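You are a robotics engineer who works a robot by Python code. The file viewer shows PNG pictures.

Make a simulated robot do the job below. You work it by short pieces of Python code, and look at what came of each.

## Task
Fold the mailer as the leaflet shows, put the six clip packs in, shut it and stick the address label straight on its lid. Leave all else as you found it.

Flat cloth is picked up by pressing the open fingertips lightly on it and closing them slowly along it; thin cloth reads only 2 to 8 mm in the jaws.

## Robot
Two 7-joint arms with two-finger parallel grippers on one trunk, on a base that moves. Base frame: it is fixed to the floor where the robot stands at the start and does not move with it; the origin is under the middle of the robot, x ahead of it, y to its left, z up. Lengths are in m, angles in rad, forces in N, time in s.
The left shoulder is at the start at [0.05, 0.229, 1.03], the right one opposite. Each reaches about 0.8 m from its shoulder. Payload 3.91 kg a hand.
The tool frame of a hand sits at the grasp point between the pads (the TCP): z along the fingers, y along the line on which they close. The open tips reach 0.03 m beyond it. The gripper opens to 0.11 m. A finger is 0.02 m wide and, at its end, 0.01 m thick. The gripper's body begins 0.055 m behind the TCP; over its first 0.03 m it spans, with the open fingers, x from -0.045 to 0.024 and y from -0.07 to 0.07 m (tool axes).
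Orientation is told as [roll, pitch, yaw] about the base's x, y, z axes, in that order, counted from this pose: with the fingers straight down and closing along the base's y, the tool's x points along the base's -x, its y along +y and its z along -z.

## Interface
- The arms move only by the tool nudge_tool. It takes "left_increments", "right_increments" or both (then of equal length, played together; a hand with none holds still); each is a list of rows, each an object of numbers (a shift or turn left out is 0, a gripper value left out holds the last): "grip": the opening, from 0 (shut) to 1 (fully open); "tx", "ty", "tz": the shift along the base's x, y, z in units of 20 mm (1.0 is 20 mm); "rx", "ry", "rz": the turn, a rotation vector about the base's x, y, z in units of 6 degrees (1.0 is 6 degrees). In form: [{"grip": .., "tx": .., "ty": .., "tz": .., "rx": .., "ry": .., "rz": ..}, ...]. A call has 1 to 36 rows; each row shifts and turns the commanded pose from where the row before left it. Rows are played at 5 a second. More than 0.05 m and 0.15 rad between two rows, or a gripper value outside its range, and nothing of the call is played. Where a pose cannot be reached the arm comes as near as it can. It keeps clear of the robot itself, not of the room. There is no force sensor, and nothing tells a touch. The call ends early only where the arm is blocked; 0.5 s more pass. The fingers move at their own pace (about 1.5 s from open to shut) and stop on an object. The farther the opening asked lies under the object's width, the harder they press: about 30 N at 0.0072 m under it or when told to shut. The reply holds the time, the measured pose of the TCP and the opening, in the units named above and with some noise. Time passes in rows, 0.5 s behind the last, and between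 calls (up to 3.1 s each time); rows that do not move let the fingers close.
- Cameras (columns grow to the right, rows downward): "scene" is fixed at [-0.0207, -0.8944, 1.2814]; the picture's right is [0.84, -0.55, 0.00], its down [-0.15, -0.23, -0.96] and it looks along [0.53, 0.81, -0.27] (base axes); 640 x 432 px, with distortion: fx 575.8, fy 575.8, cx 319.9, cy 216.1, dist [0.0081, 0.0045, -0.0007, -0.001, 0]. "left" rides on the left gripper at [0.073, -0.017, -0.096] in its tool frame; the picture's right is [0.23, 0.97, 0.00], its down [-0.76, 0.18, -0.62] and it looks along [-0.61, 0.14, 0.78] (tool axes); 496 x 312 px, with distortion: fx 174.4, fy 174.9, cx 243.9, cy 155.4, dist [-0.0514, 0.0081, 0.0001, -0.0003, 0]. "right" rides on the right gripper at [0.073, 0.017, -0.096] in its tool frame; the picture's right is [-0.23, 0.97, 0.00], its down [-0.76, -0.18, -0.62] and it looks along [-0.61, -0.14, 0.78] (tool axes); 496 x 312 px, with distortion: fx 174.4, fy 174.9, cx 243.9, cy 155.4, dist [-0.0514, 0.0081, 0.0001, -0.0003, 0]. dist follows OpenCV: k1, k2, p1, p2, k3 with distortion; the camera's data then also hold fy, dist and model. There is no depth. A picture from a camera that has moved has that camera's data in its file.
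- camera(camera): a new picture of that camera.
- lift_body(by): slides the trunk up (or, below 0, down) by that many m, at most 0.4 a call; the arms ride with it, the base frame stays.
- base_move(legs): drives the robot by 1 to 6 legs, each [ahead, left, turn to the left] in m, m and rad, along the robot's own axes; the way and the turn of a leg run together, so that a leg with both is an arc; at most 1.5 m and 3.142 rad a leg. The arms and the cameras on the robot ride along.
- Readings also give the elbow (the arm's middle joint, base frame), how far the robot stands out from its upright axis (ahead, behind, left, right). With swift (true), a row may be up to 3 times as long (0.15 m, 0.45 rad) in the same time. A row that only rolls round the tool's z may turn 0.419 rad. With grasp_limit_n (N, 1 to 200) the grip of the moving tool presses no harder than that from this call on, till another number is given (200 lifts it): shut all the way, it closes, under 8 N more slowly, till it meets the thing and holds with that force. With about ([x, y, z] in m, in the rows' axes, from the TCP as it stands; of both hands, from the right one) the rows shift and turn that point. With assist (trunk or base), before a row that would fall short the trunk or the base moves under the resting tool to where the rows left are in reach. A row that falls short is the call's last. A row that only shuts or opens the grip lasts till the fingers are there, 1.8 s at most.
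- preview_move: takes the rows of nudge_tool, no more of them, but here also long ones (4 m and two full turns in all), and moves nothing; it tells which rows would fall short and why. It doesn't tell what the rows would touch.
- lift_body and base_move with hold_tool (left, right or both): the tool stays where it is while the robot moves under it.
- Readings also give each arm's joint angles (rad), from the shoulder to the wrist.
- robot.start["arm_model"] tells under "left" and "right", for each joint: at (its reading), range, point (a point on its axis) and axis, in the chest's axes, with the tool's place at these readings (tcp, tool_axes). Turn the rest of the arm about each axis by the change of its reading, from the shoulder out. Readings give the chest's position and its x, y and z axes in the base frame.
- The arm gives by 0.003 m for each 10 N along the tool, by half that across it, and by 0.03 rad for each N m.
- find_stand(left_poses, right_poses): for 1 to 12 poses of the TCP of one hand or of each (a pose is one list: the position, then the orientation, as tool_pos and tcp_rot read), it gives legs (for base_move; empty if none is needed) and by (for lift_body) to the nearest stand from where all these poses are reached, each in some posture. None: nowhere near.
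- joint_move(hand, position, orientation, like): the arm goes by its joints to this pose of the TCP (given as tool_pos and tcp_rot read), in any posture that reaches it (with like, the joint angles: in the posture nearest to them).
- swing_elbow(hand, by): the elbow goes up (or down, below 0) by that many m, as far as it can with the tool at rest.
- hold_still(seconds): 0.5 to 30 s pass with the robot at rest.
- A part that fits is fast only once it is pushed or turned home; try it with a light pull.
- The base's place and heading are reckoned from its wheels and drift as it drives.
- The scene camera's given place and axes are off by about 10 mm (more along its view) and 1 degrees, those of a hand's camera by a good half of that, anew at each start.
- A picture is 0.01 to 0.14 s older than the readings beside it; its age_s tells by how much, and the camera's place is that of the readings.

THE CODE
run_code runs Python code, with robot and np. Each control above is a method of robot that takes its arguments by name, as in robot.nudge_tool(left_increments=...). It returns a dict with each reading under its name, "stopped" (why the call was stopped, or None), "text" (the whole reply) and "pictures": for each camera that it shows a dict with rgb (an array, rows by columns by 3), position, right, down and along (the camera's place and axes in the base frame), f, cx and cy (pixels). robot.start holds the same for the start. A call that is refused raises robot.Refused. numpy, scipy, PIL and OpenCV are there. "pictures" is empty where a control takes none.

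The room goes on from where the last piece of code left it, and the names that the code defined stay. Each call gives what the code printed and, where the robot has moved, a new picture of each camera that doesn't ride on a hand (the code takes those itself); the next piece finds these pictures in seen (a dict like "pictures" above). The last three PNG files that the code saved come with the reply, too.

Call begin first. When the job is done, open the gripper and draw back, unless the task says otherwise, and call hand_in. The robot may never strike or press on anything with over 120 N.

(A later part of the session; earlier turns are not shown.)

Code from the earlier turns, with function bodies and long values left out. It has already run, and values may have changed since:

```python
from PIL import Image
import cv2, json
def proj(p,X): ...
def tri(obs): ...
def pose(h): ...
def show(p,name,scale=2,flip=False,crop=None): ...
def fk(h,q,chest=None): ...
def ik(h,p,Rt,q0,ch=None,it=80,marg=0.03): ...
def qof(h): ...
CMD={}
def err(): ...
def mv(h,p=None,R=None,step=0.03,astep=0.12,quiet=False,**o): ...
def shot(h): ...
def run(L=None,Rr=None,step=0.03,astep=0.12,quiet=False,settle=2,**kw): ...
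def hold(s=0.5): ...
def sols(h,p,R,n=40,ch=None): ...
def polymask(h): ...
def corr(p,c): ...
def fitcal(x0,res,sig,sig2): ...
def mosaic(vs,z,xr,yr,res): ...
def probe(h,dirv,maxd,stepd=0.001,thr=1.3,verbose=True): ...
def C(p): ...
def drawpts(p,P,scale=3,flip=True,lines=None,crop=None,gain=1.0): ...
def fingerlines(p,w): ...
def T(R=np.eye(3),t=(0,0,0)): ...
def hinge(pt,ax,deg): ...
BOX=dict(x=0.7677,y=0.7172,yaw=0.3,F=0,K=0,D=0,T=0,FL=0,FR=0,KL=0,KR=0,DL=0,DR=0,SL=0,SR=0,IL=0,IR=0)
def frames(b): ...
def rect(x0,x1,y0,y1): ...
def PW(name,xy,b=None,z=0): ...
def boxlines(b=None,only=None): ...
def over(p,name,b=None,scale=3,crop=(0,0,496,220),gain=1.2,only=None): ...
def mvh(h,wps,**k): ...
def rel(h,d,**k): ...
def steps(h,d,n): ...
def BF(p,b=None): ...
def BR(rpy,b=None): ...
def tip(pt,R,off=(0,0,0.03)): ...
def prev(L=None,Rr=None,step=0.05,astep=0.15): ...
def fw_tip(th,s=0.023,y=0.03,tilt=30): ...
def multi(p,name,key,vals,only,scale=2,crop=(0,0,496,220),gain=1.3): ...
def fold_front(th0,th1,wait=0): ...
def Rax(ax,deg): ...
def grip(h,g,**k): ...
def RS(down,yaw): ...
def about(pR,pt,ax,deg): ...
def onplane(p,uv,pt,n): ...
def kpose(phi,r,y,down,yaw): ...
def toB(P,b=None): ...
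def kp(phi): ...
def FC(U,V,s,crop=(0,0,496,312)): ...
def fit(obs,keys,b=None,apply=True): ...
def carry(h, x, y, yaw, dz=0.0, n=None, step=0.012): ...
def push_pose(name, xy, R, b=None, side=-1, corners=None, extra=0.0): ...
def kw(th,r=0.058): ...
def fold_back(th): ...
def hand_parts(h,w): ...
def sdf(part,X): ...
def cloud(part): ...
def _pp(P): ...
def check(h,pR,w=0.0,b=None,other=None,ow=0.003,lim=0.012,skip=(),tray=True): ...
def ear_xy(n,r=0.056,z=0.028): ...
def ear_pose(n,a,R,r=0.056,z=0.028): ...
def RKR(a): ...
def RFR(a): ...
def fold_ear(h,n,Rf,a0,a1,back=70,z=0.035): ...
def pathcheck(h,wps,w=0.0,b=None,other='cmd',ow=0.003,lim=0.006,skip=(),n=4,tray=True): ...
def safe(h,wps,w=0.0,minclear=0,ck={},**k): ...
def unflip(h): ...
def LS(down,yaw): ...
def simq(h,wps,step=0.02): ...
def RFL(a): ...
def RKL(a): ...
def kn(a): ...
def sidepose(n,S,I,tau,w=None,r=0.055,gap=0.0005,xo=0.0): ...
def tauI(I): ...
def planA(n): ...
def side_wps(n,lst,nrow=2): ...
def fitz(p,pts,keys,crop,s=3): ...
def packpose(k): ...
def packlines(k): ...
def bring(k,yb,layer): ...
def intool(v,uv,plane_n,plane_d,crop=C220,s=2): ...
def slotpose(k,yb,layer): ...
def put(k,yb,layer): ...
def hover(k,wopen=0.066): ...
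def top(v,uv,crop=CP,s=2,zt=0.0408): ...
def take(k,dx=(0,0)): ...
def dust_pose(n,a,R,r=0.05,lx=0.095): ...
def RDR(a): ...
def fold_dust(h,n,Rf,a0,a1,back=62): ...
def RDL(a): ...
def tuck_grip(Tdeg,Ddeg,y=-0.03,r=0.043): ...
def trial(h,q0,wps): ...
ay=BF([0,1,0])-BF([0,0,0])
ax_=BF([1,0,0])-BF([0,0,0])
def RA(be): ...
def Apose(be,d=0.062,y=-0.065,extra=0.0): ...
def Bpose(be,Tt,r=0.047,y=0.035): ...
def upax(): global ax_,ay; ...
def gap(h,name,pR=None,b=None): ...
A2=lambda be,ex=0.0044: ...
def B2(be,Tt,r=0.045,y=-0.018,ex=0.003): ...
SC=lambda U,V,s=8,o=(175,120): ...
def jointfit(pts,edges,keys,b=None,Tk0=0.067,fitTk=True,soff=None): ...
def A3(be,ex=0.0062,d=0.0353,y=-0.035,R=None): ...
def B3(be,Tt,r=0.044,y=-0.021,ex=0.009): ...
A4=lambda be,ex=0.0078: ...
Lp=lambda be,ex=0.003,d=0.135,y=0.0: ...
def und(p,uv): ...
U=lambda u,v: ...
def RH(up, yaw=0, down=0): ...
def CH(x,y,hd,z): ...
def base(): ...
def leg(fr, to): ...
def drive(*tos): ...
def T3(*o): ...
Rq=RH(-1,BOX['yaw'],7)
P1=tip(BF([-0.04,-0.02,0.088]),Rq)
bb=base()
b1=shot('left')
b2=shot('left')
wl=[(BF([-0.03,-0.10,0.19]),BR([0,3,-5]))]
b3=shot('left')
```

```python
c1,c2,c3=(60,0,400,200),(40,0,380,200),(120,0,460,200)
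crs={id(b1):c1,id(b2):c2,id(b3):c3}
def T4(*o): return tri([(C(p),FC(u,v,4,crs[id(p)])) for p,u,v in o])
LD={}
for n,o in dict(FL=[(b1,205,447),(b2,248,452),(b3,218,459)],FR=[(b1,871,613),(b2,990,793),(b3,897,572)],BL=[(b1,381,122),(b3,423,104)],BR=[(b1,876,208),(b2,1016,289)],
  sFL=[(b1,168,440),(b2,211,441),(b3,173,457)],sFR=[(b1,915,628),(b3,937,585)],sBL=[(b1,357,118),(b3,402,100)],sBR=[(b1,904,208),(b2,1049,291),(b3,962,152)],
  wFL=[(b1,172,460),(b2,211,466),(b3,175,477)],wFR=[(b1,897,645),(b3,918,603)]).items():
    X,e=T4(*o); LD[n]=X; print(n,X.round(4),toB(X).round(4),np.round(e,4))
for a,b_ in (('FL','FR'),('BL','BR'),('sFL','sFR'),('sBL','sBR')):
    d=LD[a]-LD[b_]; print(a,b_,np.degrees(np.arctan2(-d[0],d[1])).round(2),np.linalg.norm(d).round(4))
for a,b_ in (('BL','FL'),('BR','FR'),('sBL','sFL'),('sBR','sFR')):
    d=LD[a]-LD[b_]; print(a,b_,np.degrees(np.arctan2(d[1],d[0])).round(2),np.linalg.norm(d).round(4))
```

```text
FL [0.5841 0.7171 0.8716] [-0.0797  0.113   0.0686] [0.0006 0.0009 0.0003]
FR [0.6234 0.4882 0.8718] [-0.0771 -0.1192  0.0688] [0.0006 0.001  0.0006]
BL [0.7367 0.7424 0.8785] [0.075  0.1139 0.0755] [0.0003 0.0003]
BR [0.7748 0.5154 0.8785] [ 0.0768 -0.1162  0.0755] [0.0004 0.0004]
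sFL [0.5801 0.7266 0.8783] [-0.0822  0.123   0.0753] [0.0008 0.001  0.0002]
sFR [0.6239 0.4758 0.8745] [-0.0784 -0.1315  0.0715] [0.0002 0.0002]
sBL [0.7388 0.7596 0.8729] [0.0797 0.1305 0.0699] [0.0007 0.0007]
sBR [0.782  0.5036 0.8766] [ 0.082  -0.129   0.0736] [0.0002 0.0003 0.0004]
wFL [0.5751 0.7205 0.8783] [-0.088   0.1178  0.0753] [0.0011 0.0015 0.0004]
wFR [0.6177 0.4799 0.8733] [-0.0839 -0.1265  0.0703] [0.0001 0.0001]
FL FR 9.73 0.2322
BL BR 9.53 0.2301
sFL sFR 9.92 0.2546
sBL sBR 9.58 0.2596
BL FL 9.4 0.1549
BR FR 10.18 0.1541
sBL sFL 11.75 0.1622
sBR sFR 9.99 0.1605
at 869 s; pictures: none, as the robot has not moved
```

```python
BOX.update(x=0.6803,y=0.6158,yaw=9.7,D=92.5,T=88,F=87); upax()
lidz=lambda x:0.8751+x*0.0441
TH_=8.5; Rq=RH(-1,BOX['yaw'],TH_)
LFAR=np.array([0.002,0,0.1275])
def Qpose(h=0.0,dx=0.0,dy=0.0,R=None):
    R=Rq if R is None else R
    P=BF([0.0565+dx,-0.020+dy,0]); P[2]=lidz(0.0565)+h
    return P-R@LFAR,R
Q=Qpose(0.03); print(Q[0],check('right',Qpose(0),w=0.004,lim=0.02,tray=False))
wl=[(BF([0.02,0.0,0.235]),BR([0,0,0]))]; simq('left',wl); safe('left',wl)
w=[(np.array([0.61,0.36,0.96]),RH(-1,12,7)),(Q[0]+[0,-0.08,0.02],Rq),Q]
simq('right',w); print(pathcheck('right',w,lim=0.03)); prev(Rr=w)
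```

```text
[0.6147 0.5863 0.9264] {}
[ 1.51  0.24 -1.32  0.94 -1.76  1.73 -2.58] e0 elb [0.42 0.72 1.19] wr [0.7  0.62 1.23]
L [0.7015 0.6179 1.0388] dev [ 1.5 -1.3  0.8] [-0.2 -0.   0.2] w 0.0003 | R [0.6878 0.2656 0.9804] dev [ 0.1 -0.2  0.1] [0. 0. 0.] w 0.0 |  elbL y 0.7141
[ 0.53  0.61 -1.33  2.15 -0.78 -1.47 -0.1 ] e0 elb [0.44 0.02 0.97] wr [0.43 0.32 0.98]
[ 0.62  0.11 -1.34  1.68 -0.78 -1.52 -0.14] e0 elb [0.45 0.18 0.95] wr [0.43 0.47 0.97]
[ 0.66 -0.15 -1.36  1.29 -0.8  -1.45 -0.04] e0 elb [0.43 0.25 0.96] wr [0.43 0.55 0.95]
[]
every row is in reach
at 870 s; pictures: scene
```

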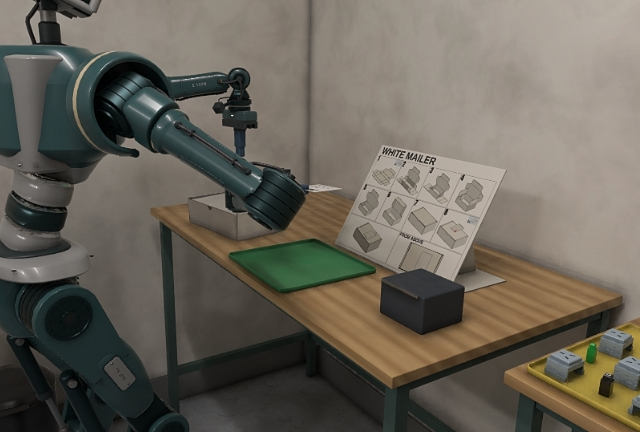

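```python
mvh('right',w,step=0.015)
wl=[(BF([-0.005,-0.02,0.205]),BR([0,0,0]))]; print(pathcheck('left',wl,lim=0.03)); safe('left',wl)
def labelpts(pR=None):
    p,R=pR or pose('right'); return [p+R@np.array([LFAR[0]+sx*0.038,0,z]) for sx,z in ((-1,0.0135),(1,0.0135),(1,0.1275),(-1,0.1275),(-1,0.0135))]
LIDL=[LD[k] for k in ('FL','FR','BR','BL','FL')]
pl=shot('left'); pr=shot('right'); ps=shot('scene')
Image.fromarray(np.ascontiguousarray(drawpts(pl,[],4,lines=[labelpts(),LIDL],crop=(60,0,400,200),gain=1.2))).save('l.png')
Image.fromarray(np.ascontiguousarray(drawpts(pr,[],4,lines=[labelpts(),LIDL],crop=(130,0,400,220),gain=1.0))).save('r.png')
show(ps,'s.png',8,False,(175,120,325,250))
```

```text
L [0.7016 0.618  1.0388] dev [ 1.6 -1.2  0.8] [-0.2 -0.   0.2] w 0.0003 | R [0.6156 0.5871 0.9261] dev [ 0.9  0.8 -0.3] [ 0.2 -0.3 -0.1] w 0.0 |  elbL y 0.7141
[]
L [0.6806 0.5945 1.0083] dev [ 1.9 -0.7  0.3] [-0.2 -0.   0.3] w 0.0003 | R [0.6155 0.587  0.9258] dev [ 0.8  0.7 -0.6] [ 0.1 -0.2 -0.1] w 0.0 |  elbL y 0.7246
at 877 s; pictures: scene, l.png, r.png, s.png
```

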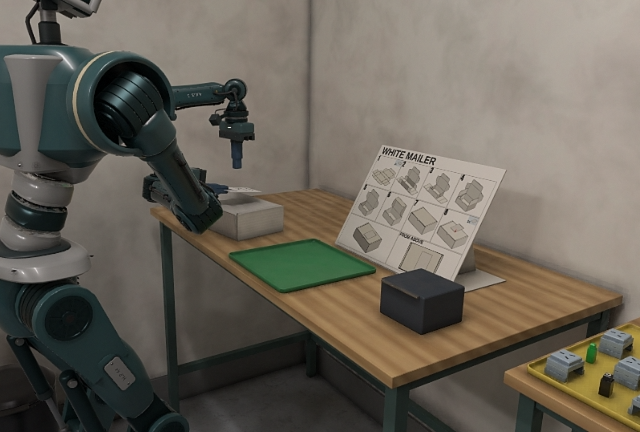

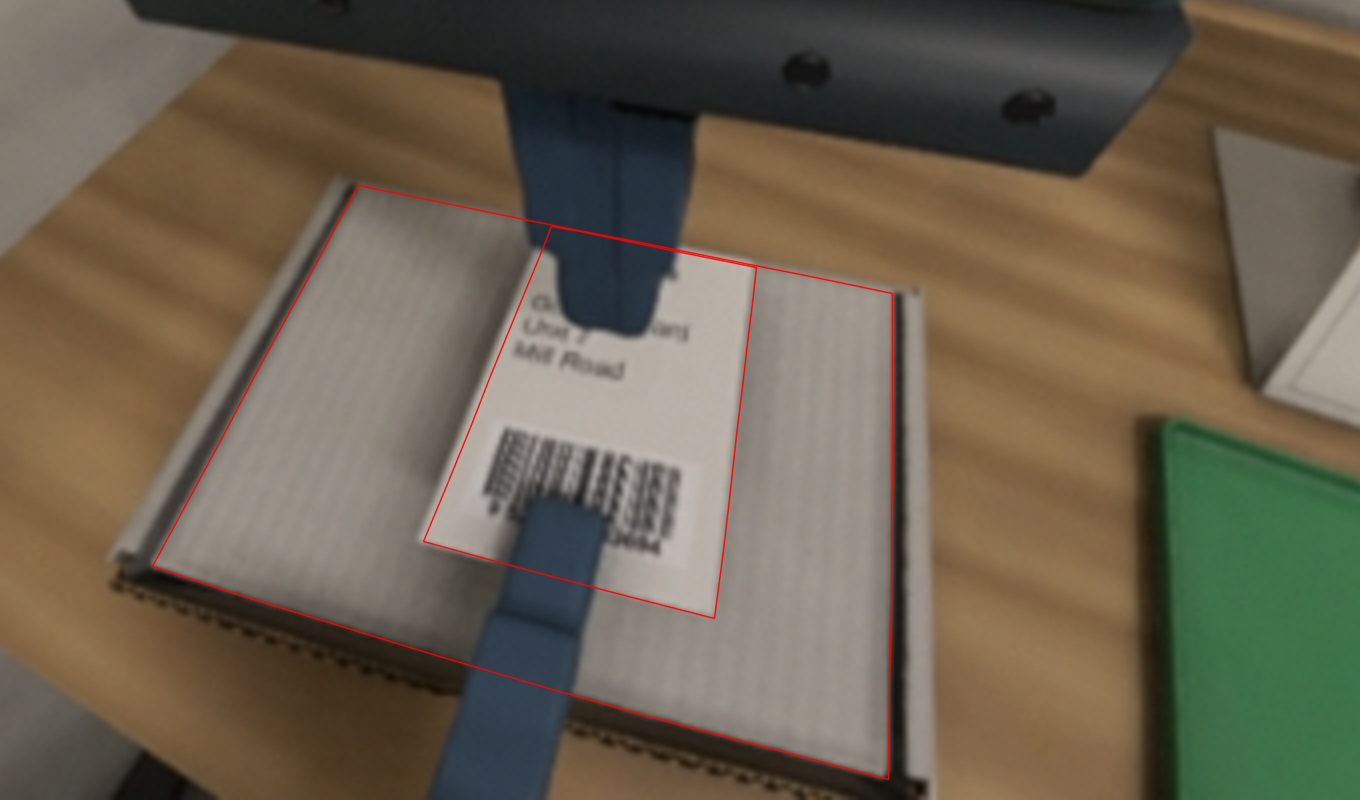

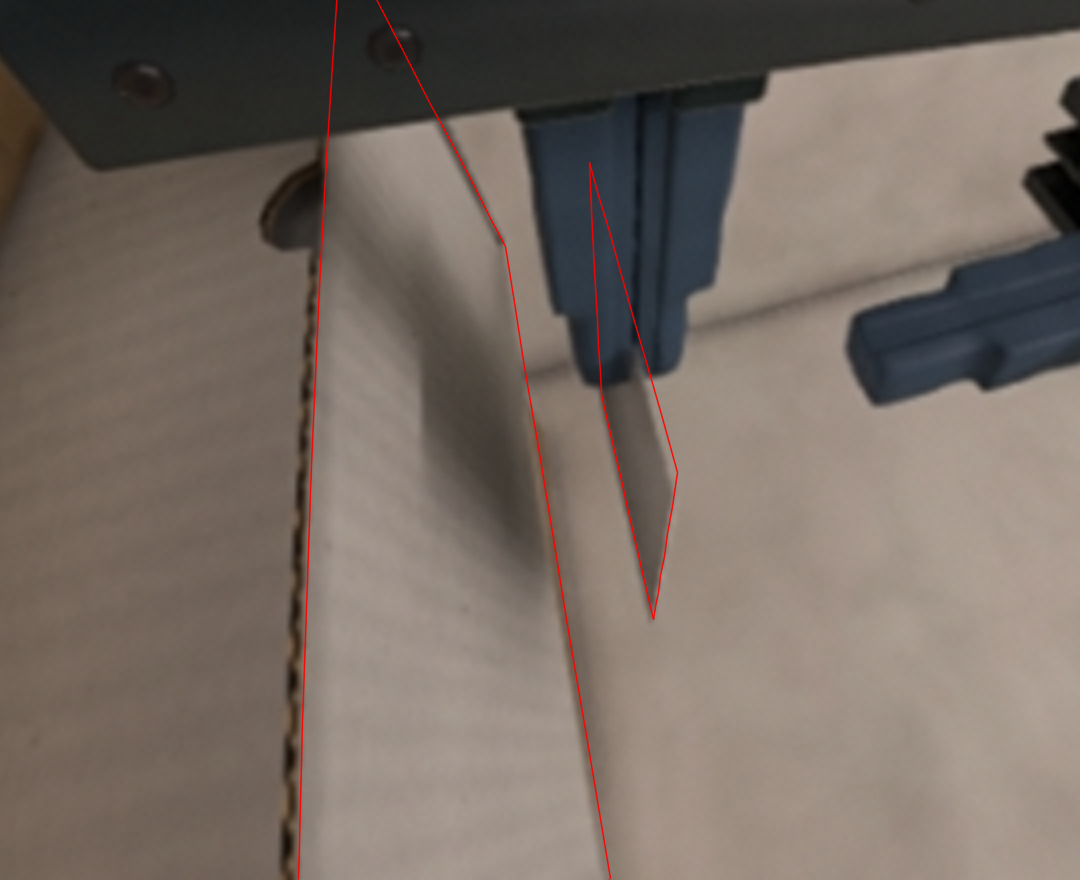

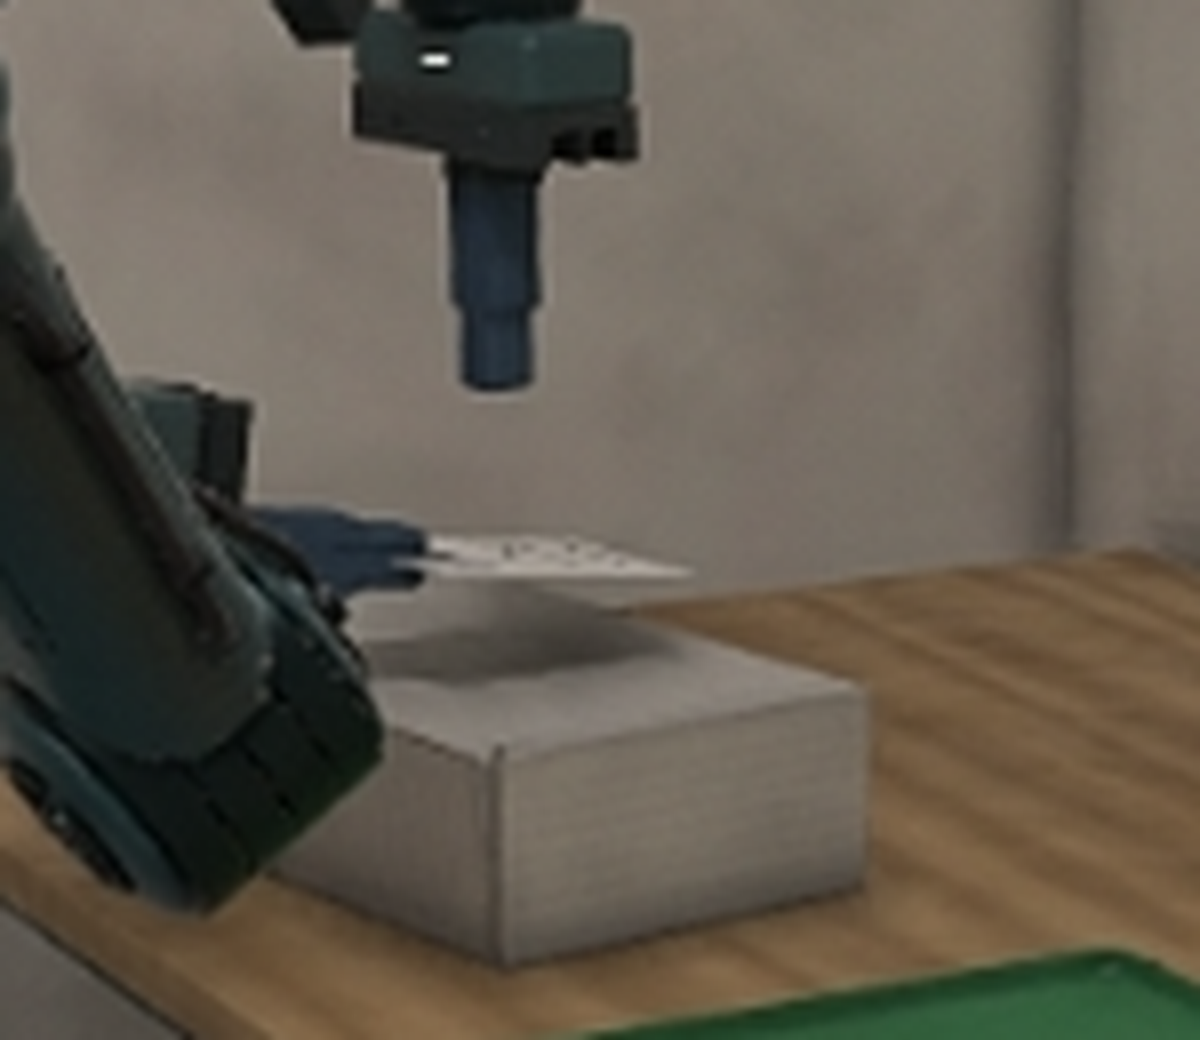

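```python
mvh('right',[Qpose(0.005,dy=-0.001)],step=0.005)
grip('left',0.9)
pl=shot('left'); pr=shot('right'); ps=shot('scene')
Image.fromarray(np.ascontiguousarray(drawpts(pl,[],4,lines=[labelpts(),LIDL],crop=(60,0,400,200),gain=1.2))).save('l.png')
Image.fromarray(np.ascontiguousarray(drawpts(pr,[],5,crop=(170,0,370,200),gain=1.0))).save('r.png')
def lidview(p,name=None,res=0.0003,plane=None,gain=1.3):
    xs=np.arange(0.10,-0.10,-res); ys=np.arange(0.145,-0.145,-res); X,Y=np.meshgrid(xs,ys,indexing='ij')
    P=np.array([BOX['x'],BOX['y'],0])+X.ravel()[:,None]*ax_+Y.ravel()[:,None]*ay; P[:,2]=(plane or lidz)(X.ravel())
    uv=proj(C(p),P).reshape(X.shape+(2,)).astype(np.float32); im=cv2.remap(np.clip(p['rgb']*gain,0,255).astype(np.uint8),uv[...,0],uv[...,1],cv2.INTER_CUBIC)
    px=lambda x,y:(int(round((0.145-y)/res)),int(round((0.10-x)/res)))
    cv2.rectangle(im,px(0.057,0.018),px(-0.057,-0.058),(255,0,0),1); cv2.rectangle(im,px(0.077,0.1155),px(-0.077,-0.1155),(0,255,255),1)
    if name: Image.fromarray(im).save(name)
    return im
lp=labelpts(); xn,xf=toB(lp[0])[0],toB(lp[2])[0]; print([toB(a).round(4) for a in lp[:4]])
lidview(pl,'v.png',plane=lambda x:lp[0][2]+(x-xn)*(lp[2][2]-lp[0][2])/(xf-xn));
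```

```text
L [0.6806 0.5944 1.0087] dev [ 1.9 -0.8  0.7] [-0.2 -0.   0.2] w 0.0003 | R [0.6156 0.5859 0.9007] dev [ 0.7  0.6 -0.7] [ 0.1 -0.1  0.1] w 0.0 |  elbL y 0.7237
left width 0.0994
[array([-0.0556,  0.0175,  0.0959]), array([-0.0555, -0.0585,  0.0958]), array([ 0.0573, -0.0584,  0.0792]), array([0.0572, 0.0176, 0.0793])]
at 880 s; pictures: scene, l.png, r.png, v.png
```

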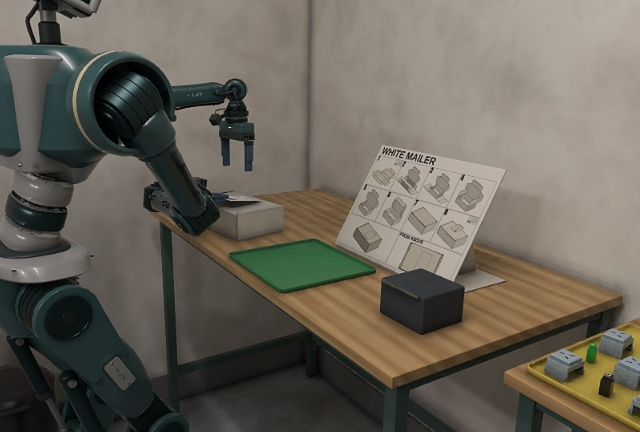

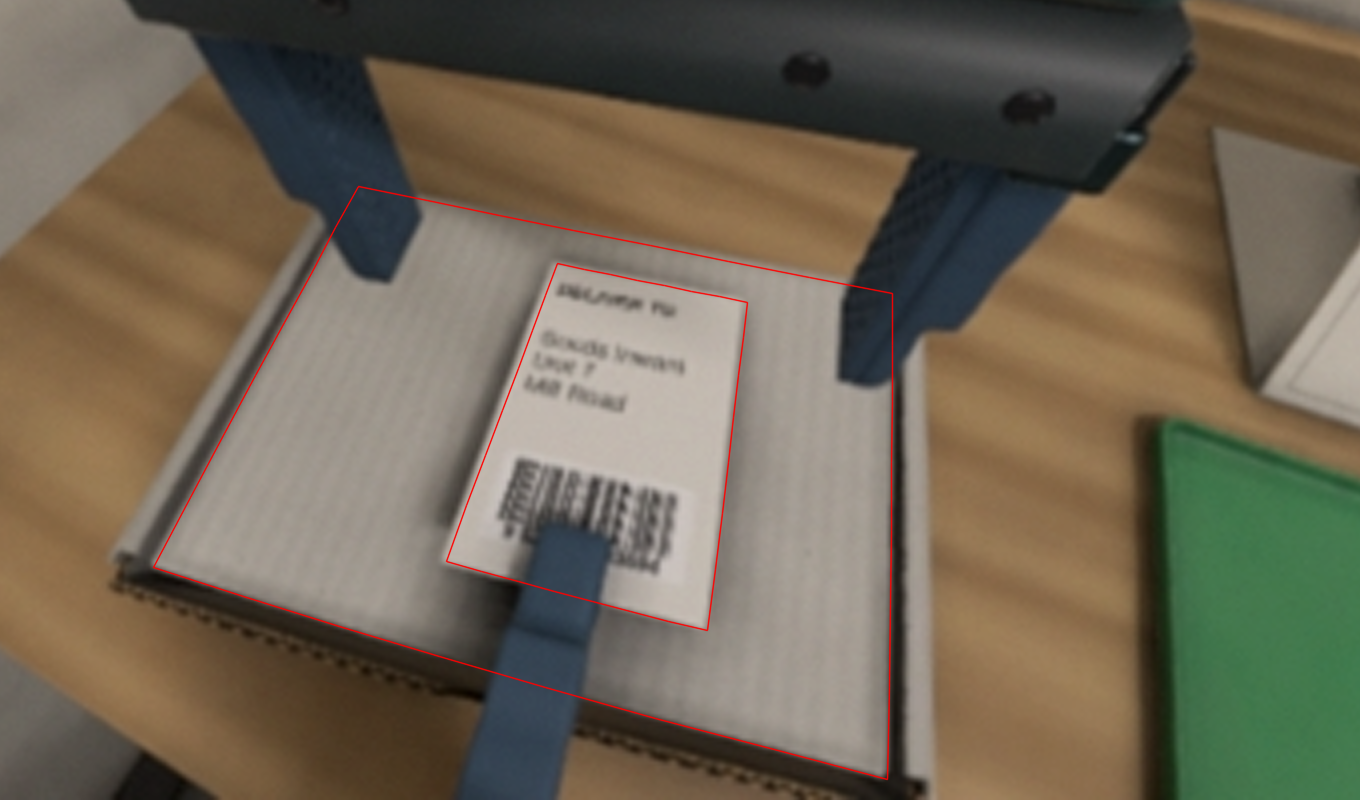

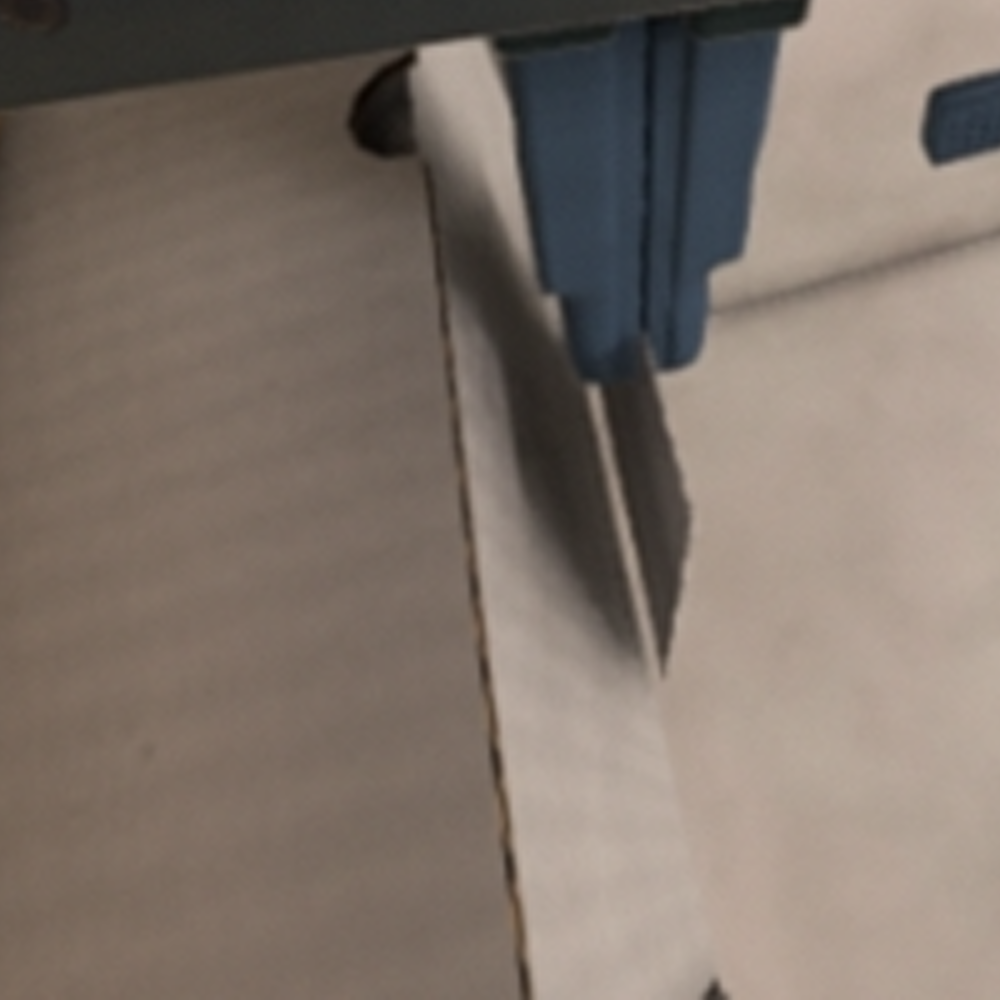

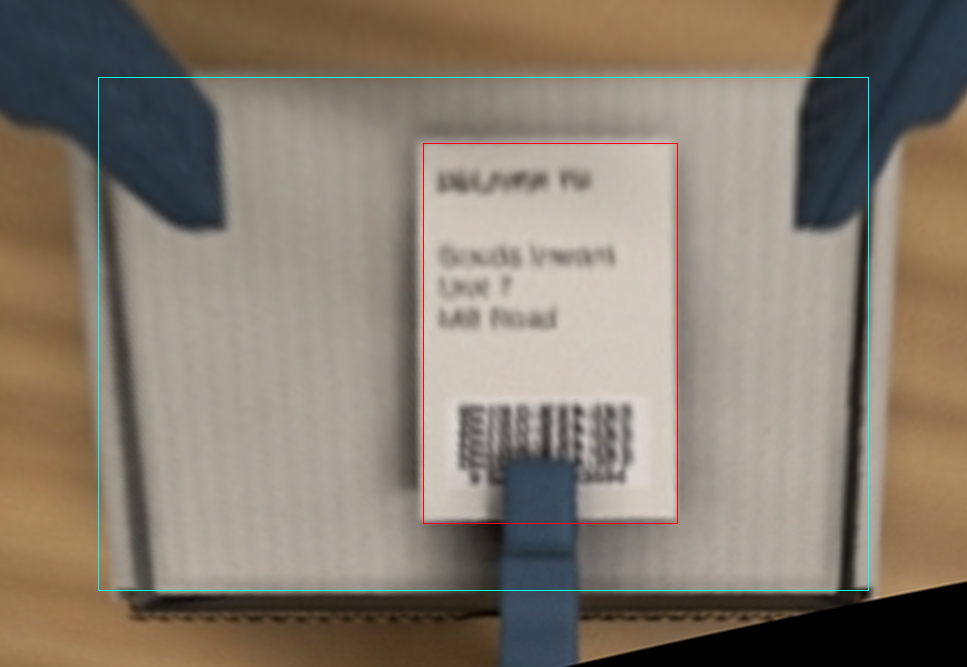

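```python
grip('left',0.33)
RL=BR([0,0,0])
def PL(x,h,y=-0.02,R=None):
    P=BF([x,y,0]); P[2]=lidz(x)+h; return tip(P,RL if R is None else R)
wl=[PL(0.047,0.05),PL(0.047,0.018)]; simq('left',wl); print(pathcheck('left',wl,w=0.036,lim=0.03))
mvh('left',wl,step=0.012)
mvh('right',[Qpose(0.0002,dy=-0.0015)],step=0.002)
pl=shot('left'); pr=shot('right'); ps=shot('scene')
Image.fromarray(np.ascontiguousarray(drawpts(pl,[],3,lines=[labelpts(),LIDL],crop=(20,0,440,220),gain=1.2))).save('l.png')
Image.fromarray(np.ascontiguousarray(drawpts(pr,[],5,crop=(170,0,370,200),gain=1.0))).save('r.png')
show(ps,'s.png',10,False,(190,150,300,245))
```

```text
left width 0.0361
[ 1.41  0.07 -1.36  0.62 -1.82  1.56 -2.71] e0 elb [0.44 0.66 1.16] wr [0.73 0.6  1.15]
[ 1.37  0.04 -1.37  0.57 -1.84  1.5  -2.73] e0 elb [0.43 0.66 1.14] wr [0.73 0.6  1.12]
[]
L [0.7303 0.6034 0.9231] dev [ 0.3 -0.6 -2.1] [-0.2 -0.   0.2] w 0.0361 | R [0.6155 0.5859 0.9008] dev [ 0.6  0.6 -0.6] [ 0.1 -0.1  0.1] w 0.0 |  elbL y 0.657
L [0.7304 0.6033 0.9233] dev [ 0.4 -0.7 -1.9] [-0.2 -0.   0.2] w 0.0361 | R [0.616  0.5856 0.8964] dev [ 1.   0.7 -0.2] [ 0.1 -0.1  0.1] w 0.0 |  elbL y 0.657
at 885 s; pictures: scene, l.png, r.png, s.png
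```

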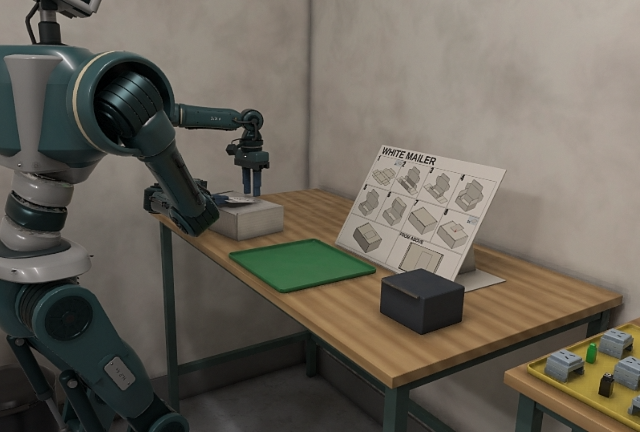

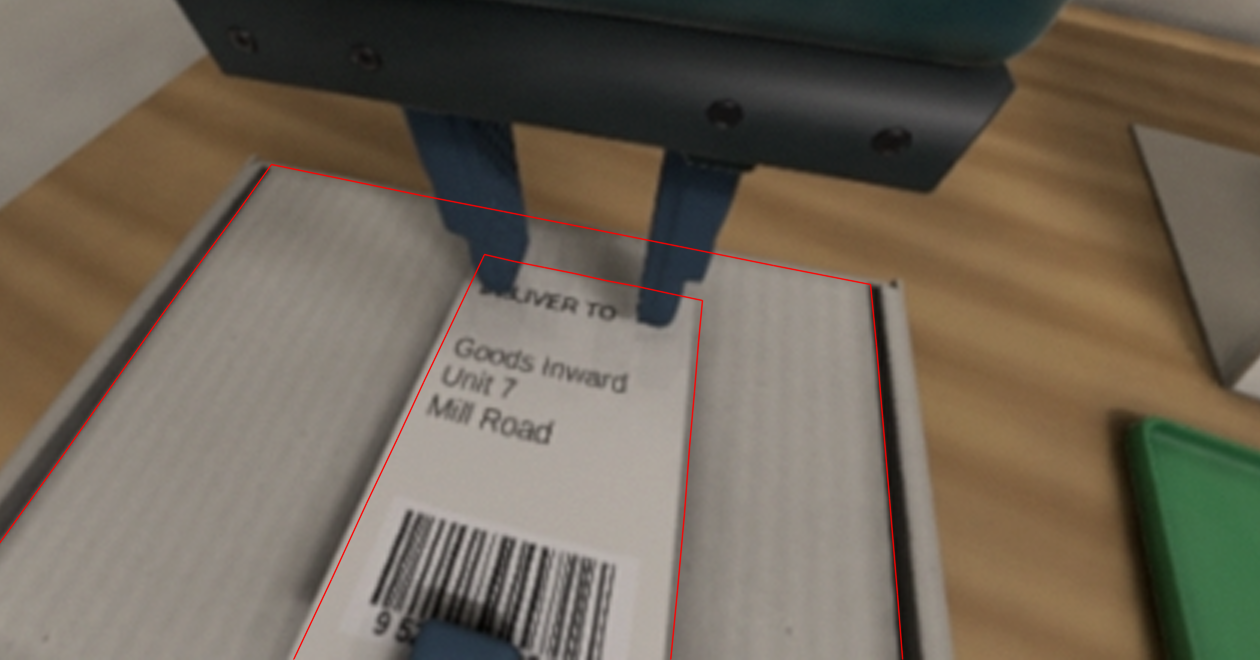

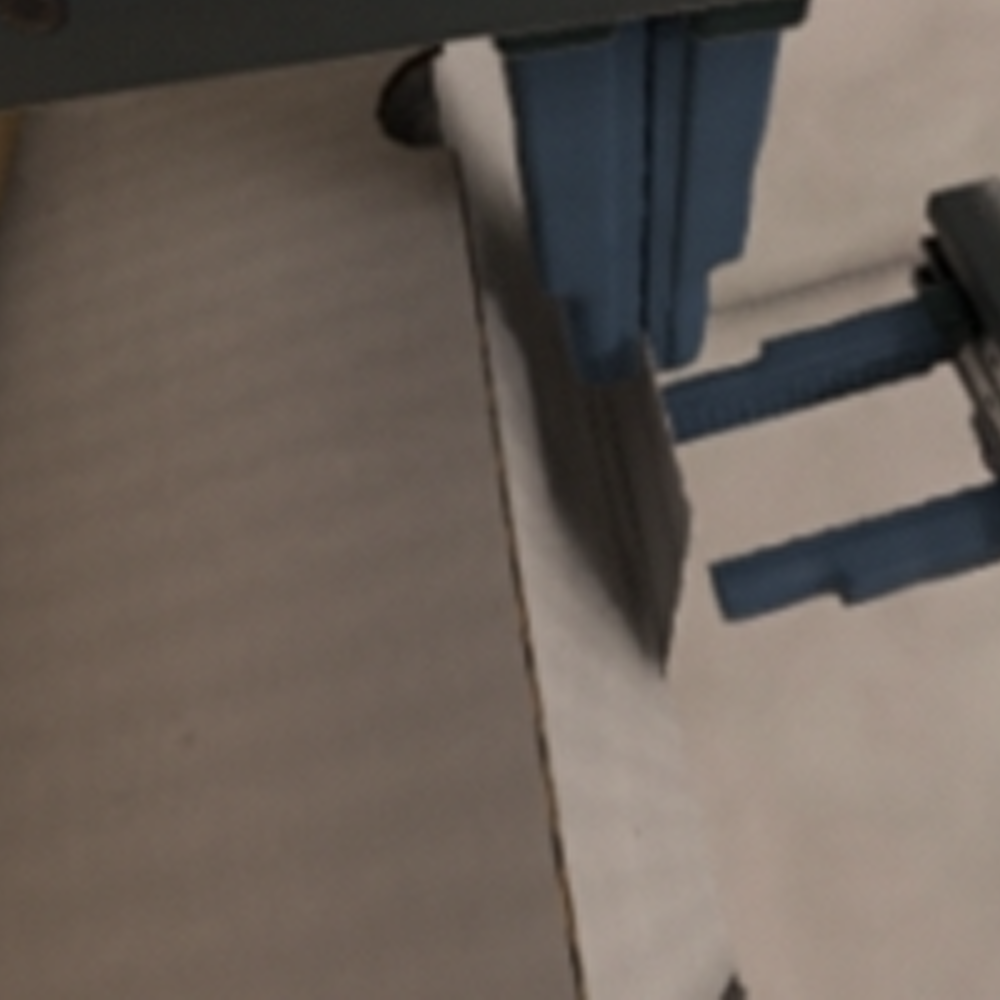

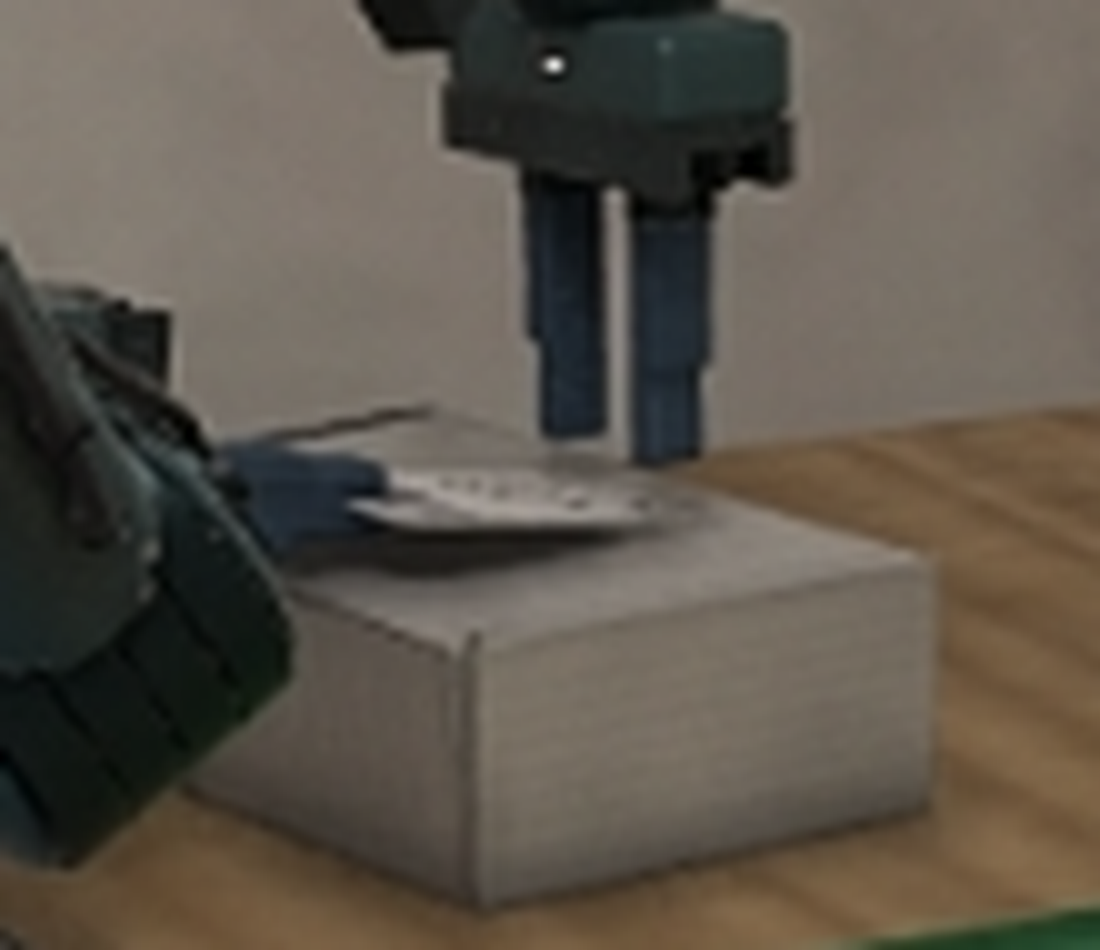

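```python
pl0=pl
grip('right',0.04); hold(0.5)
pl1=shot('left'); pr1=shot('right')
mvh('right',[(CMD['right'][0]-0.005*Rq[:,2],None,dict(n=1))])
pl2_=shot('left'); pr=shot('right'); ps=shot('scene')
Image.fromarray(np.hstack([drawpts(p,[],3,lines=[lp,LIDL][1:],crop=(180,0,380,190),gain=1.2) for p in (pl0,pl1,pl2_)])).save('l.png')
Image.fromarray(np.hstack([drawpts(p,[],5,crop=(200,30,320,170),gain=1.2) for p in (pr1,pr)])).save('r.png')
show(ps,'s.png',10,False,(190,150,300,245))
```

```text
right width 0.004
L [0.7304 0.6033 0.9233] dev [ 0.4 -0.7 -1.9] [-0.2 -0.   0.2] w 0.0361 | R [0.6109 0.5839 0.8964] dev [ 0.8 -0.1 -1. ] [ 0.1 -0.1  0.1] w 0.004 |  elbL y 0.657
at 887 s; pictures: scene, l.png, r.png, s.png
```

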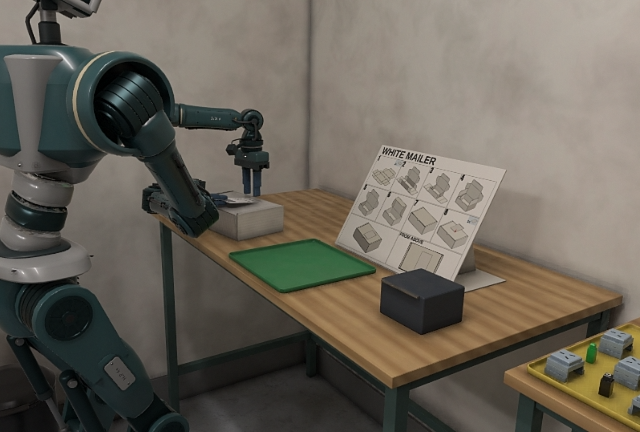

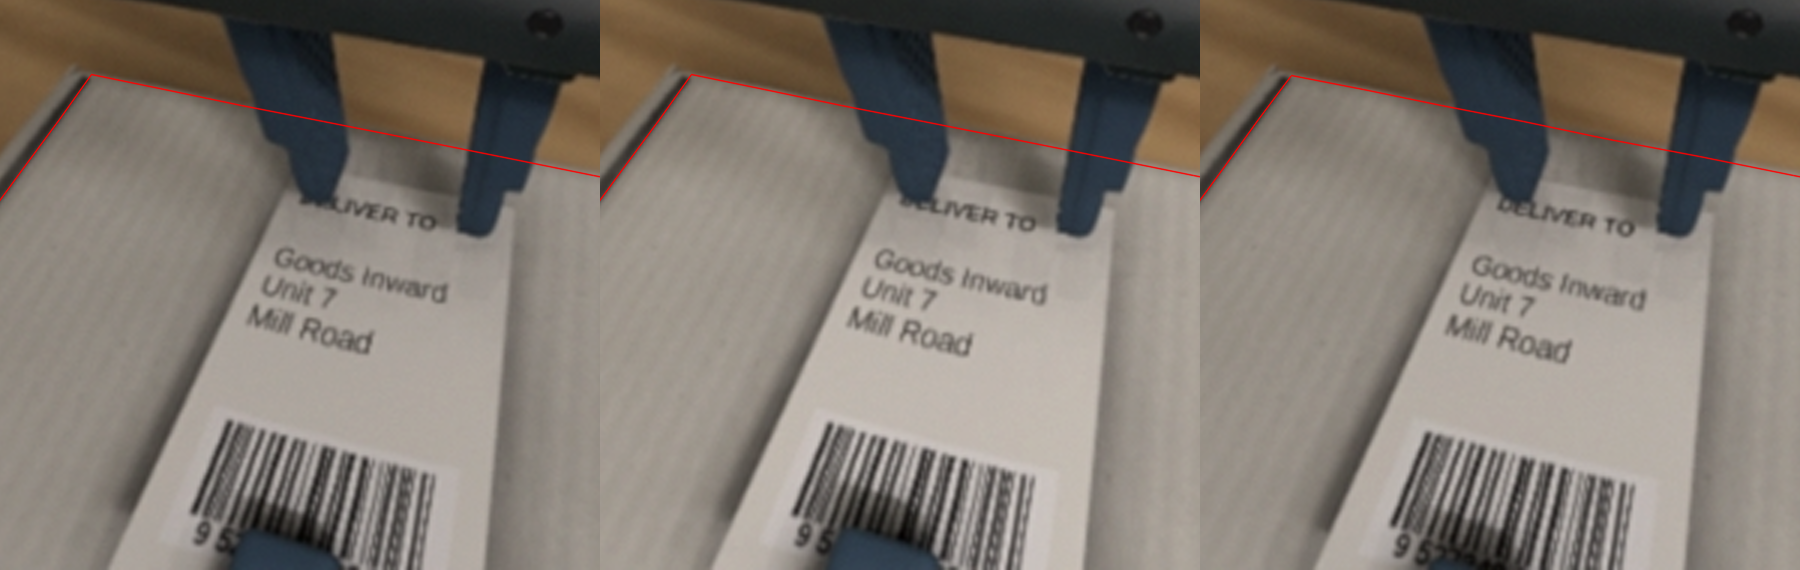

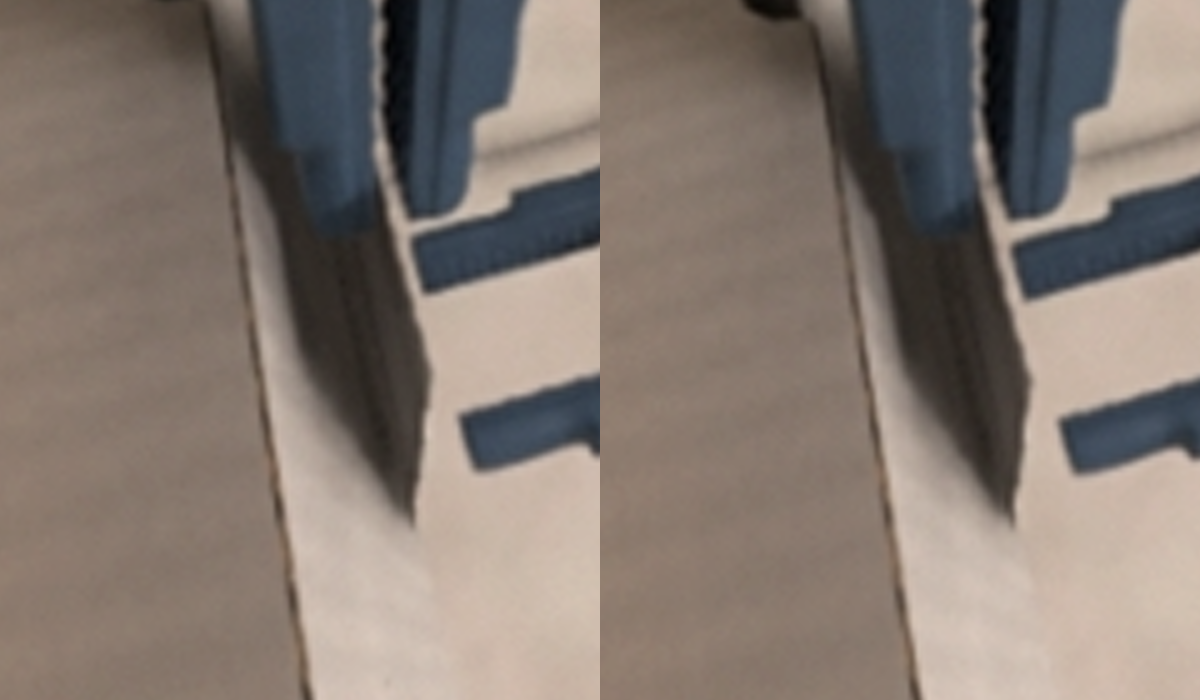

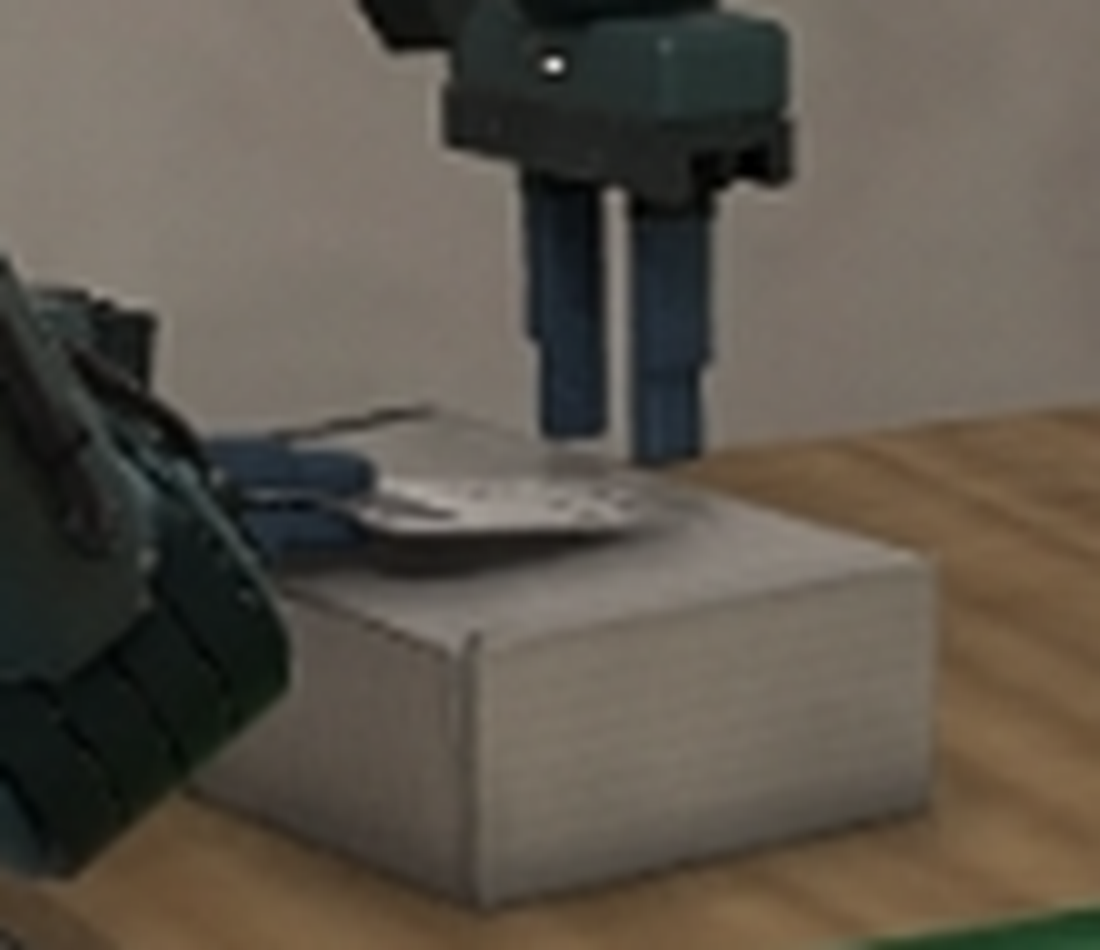

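```python
mvh('right',[(CMD['right'][0]+0.0035*Rq[:,2],None,dict(n=3))])
pl3=shot('left')
mvh('left',[(CMD['left'][0]+[0,0,-0.009],None,dict(n=3))])
for i in range(5):
    mvh('left',[(CMD['left'][0]+[0,0,-0.0015],None,dict(n=1))],quiet=True)
    p,R=pose('left'); d=p-CMD['left'][0]; zt=(p+R@[0,0,0.03])[2]; print(i,round(zt,4),(d*1000).round(1))
    if d[2]>-0.0005 and zt<0.883: break
err()
pl=shot('left'); pr=shot('right'); ps=shot('scene')
Image.fromarray(np.hstack([drawpts(p,[],3,lines=[LIDL],crop=(180,0,380,190),gain=1.2) for p in (pl1,pl3,pl)])).save('l.png')
Image.fromarray(np.hstack([drawpts(p,[],6,crop=(200,30,320,170),gain=1.2) for p in (pr,)])).save('r.png')
show(ps,'s.png',10,False,(190,150,300,245))
```

```text
L [0.7303 0.6033 0.9233] dev [ 0.3 -0.7 -1.9] [-0.2 -0.   0.2] w 0.0361 | R [0.6131 0.584  0.8956] dev [-0.4 -0.6 -1.3] [ 0.1 -0.1  0.1] w 0.004 |  elbL y 0.657
L [0.7316 0.6025 0.9161] dev [ 1.6 -1.5 -0.1] [-0.2 -0.   0.2] w 0.0361 | R [0.6131 0.5839 0.8956] dev [-0.4 -0.7 -1.3] [ 0.1 -0.1  0.1] w 0.004 |  elbL y 0.6515
0 0.8855 [ 0.8 -1.5  0.8]
1 0.8829 [ 0.7 -1.1 -0.3]
L [0.7307 0.6029 0.9129] dev [ 0.7 -1.1 -0.3] [-0.2 -0.   0.2] w 0.0361 | R [0.6131 0.5839 0.8956] dev [-0.4 -0.7 -1.3] [ 0.1 -0.1  0.1] w 0.004 |  elbL y 0.6502
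at 890 s; pictures: scene, l.png, r.png, s.png
```

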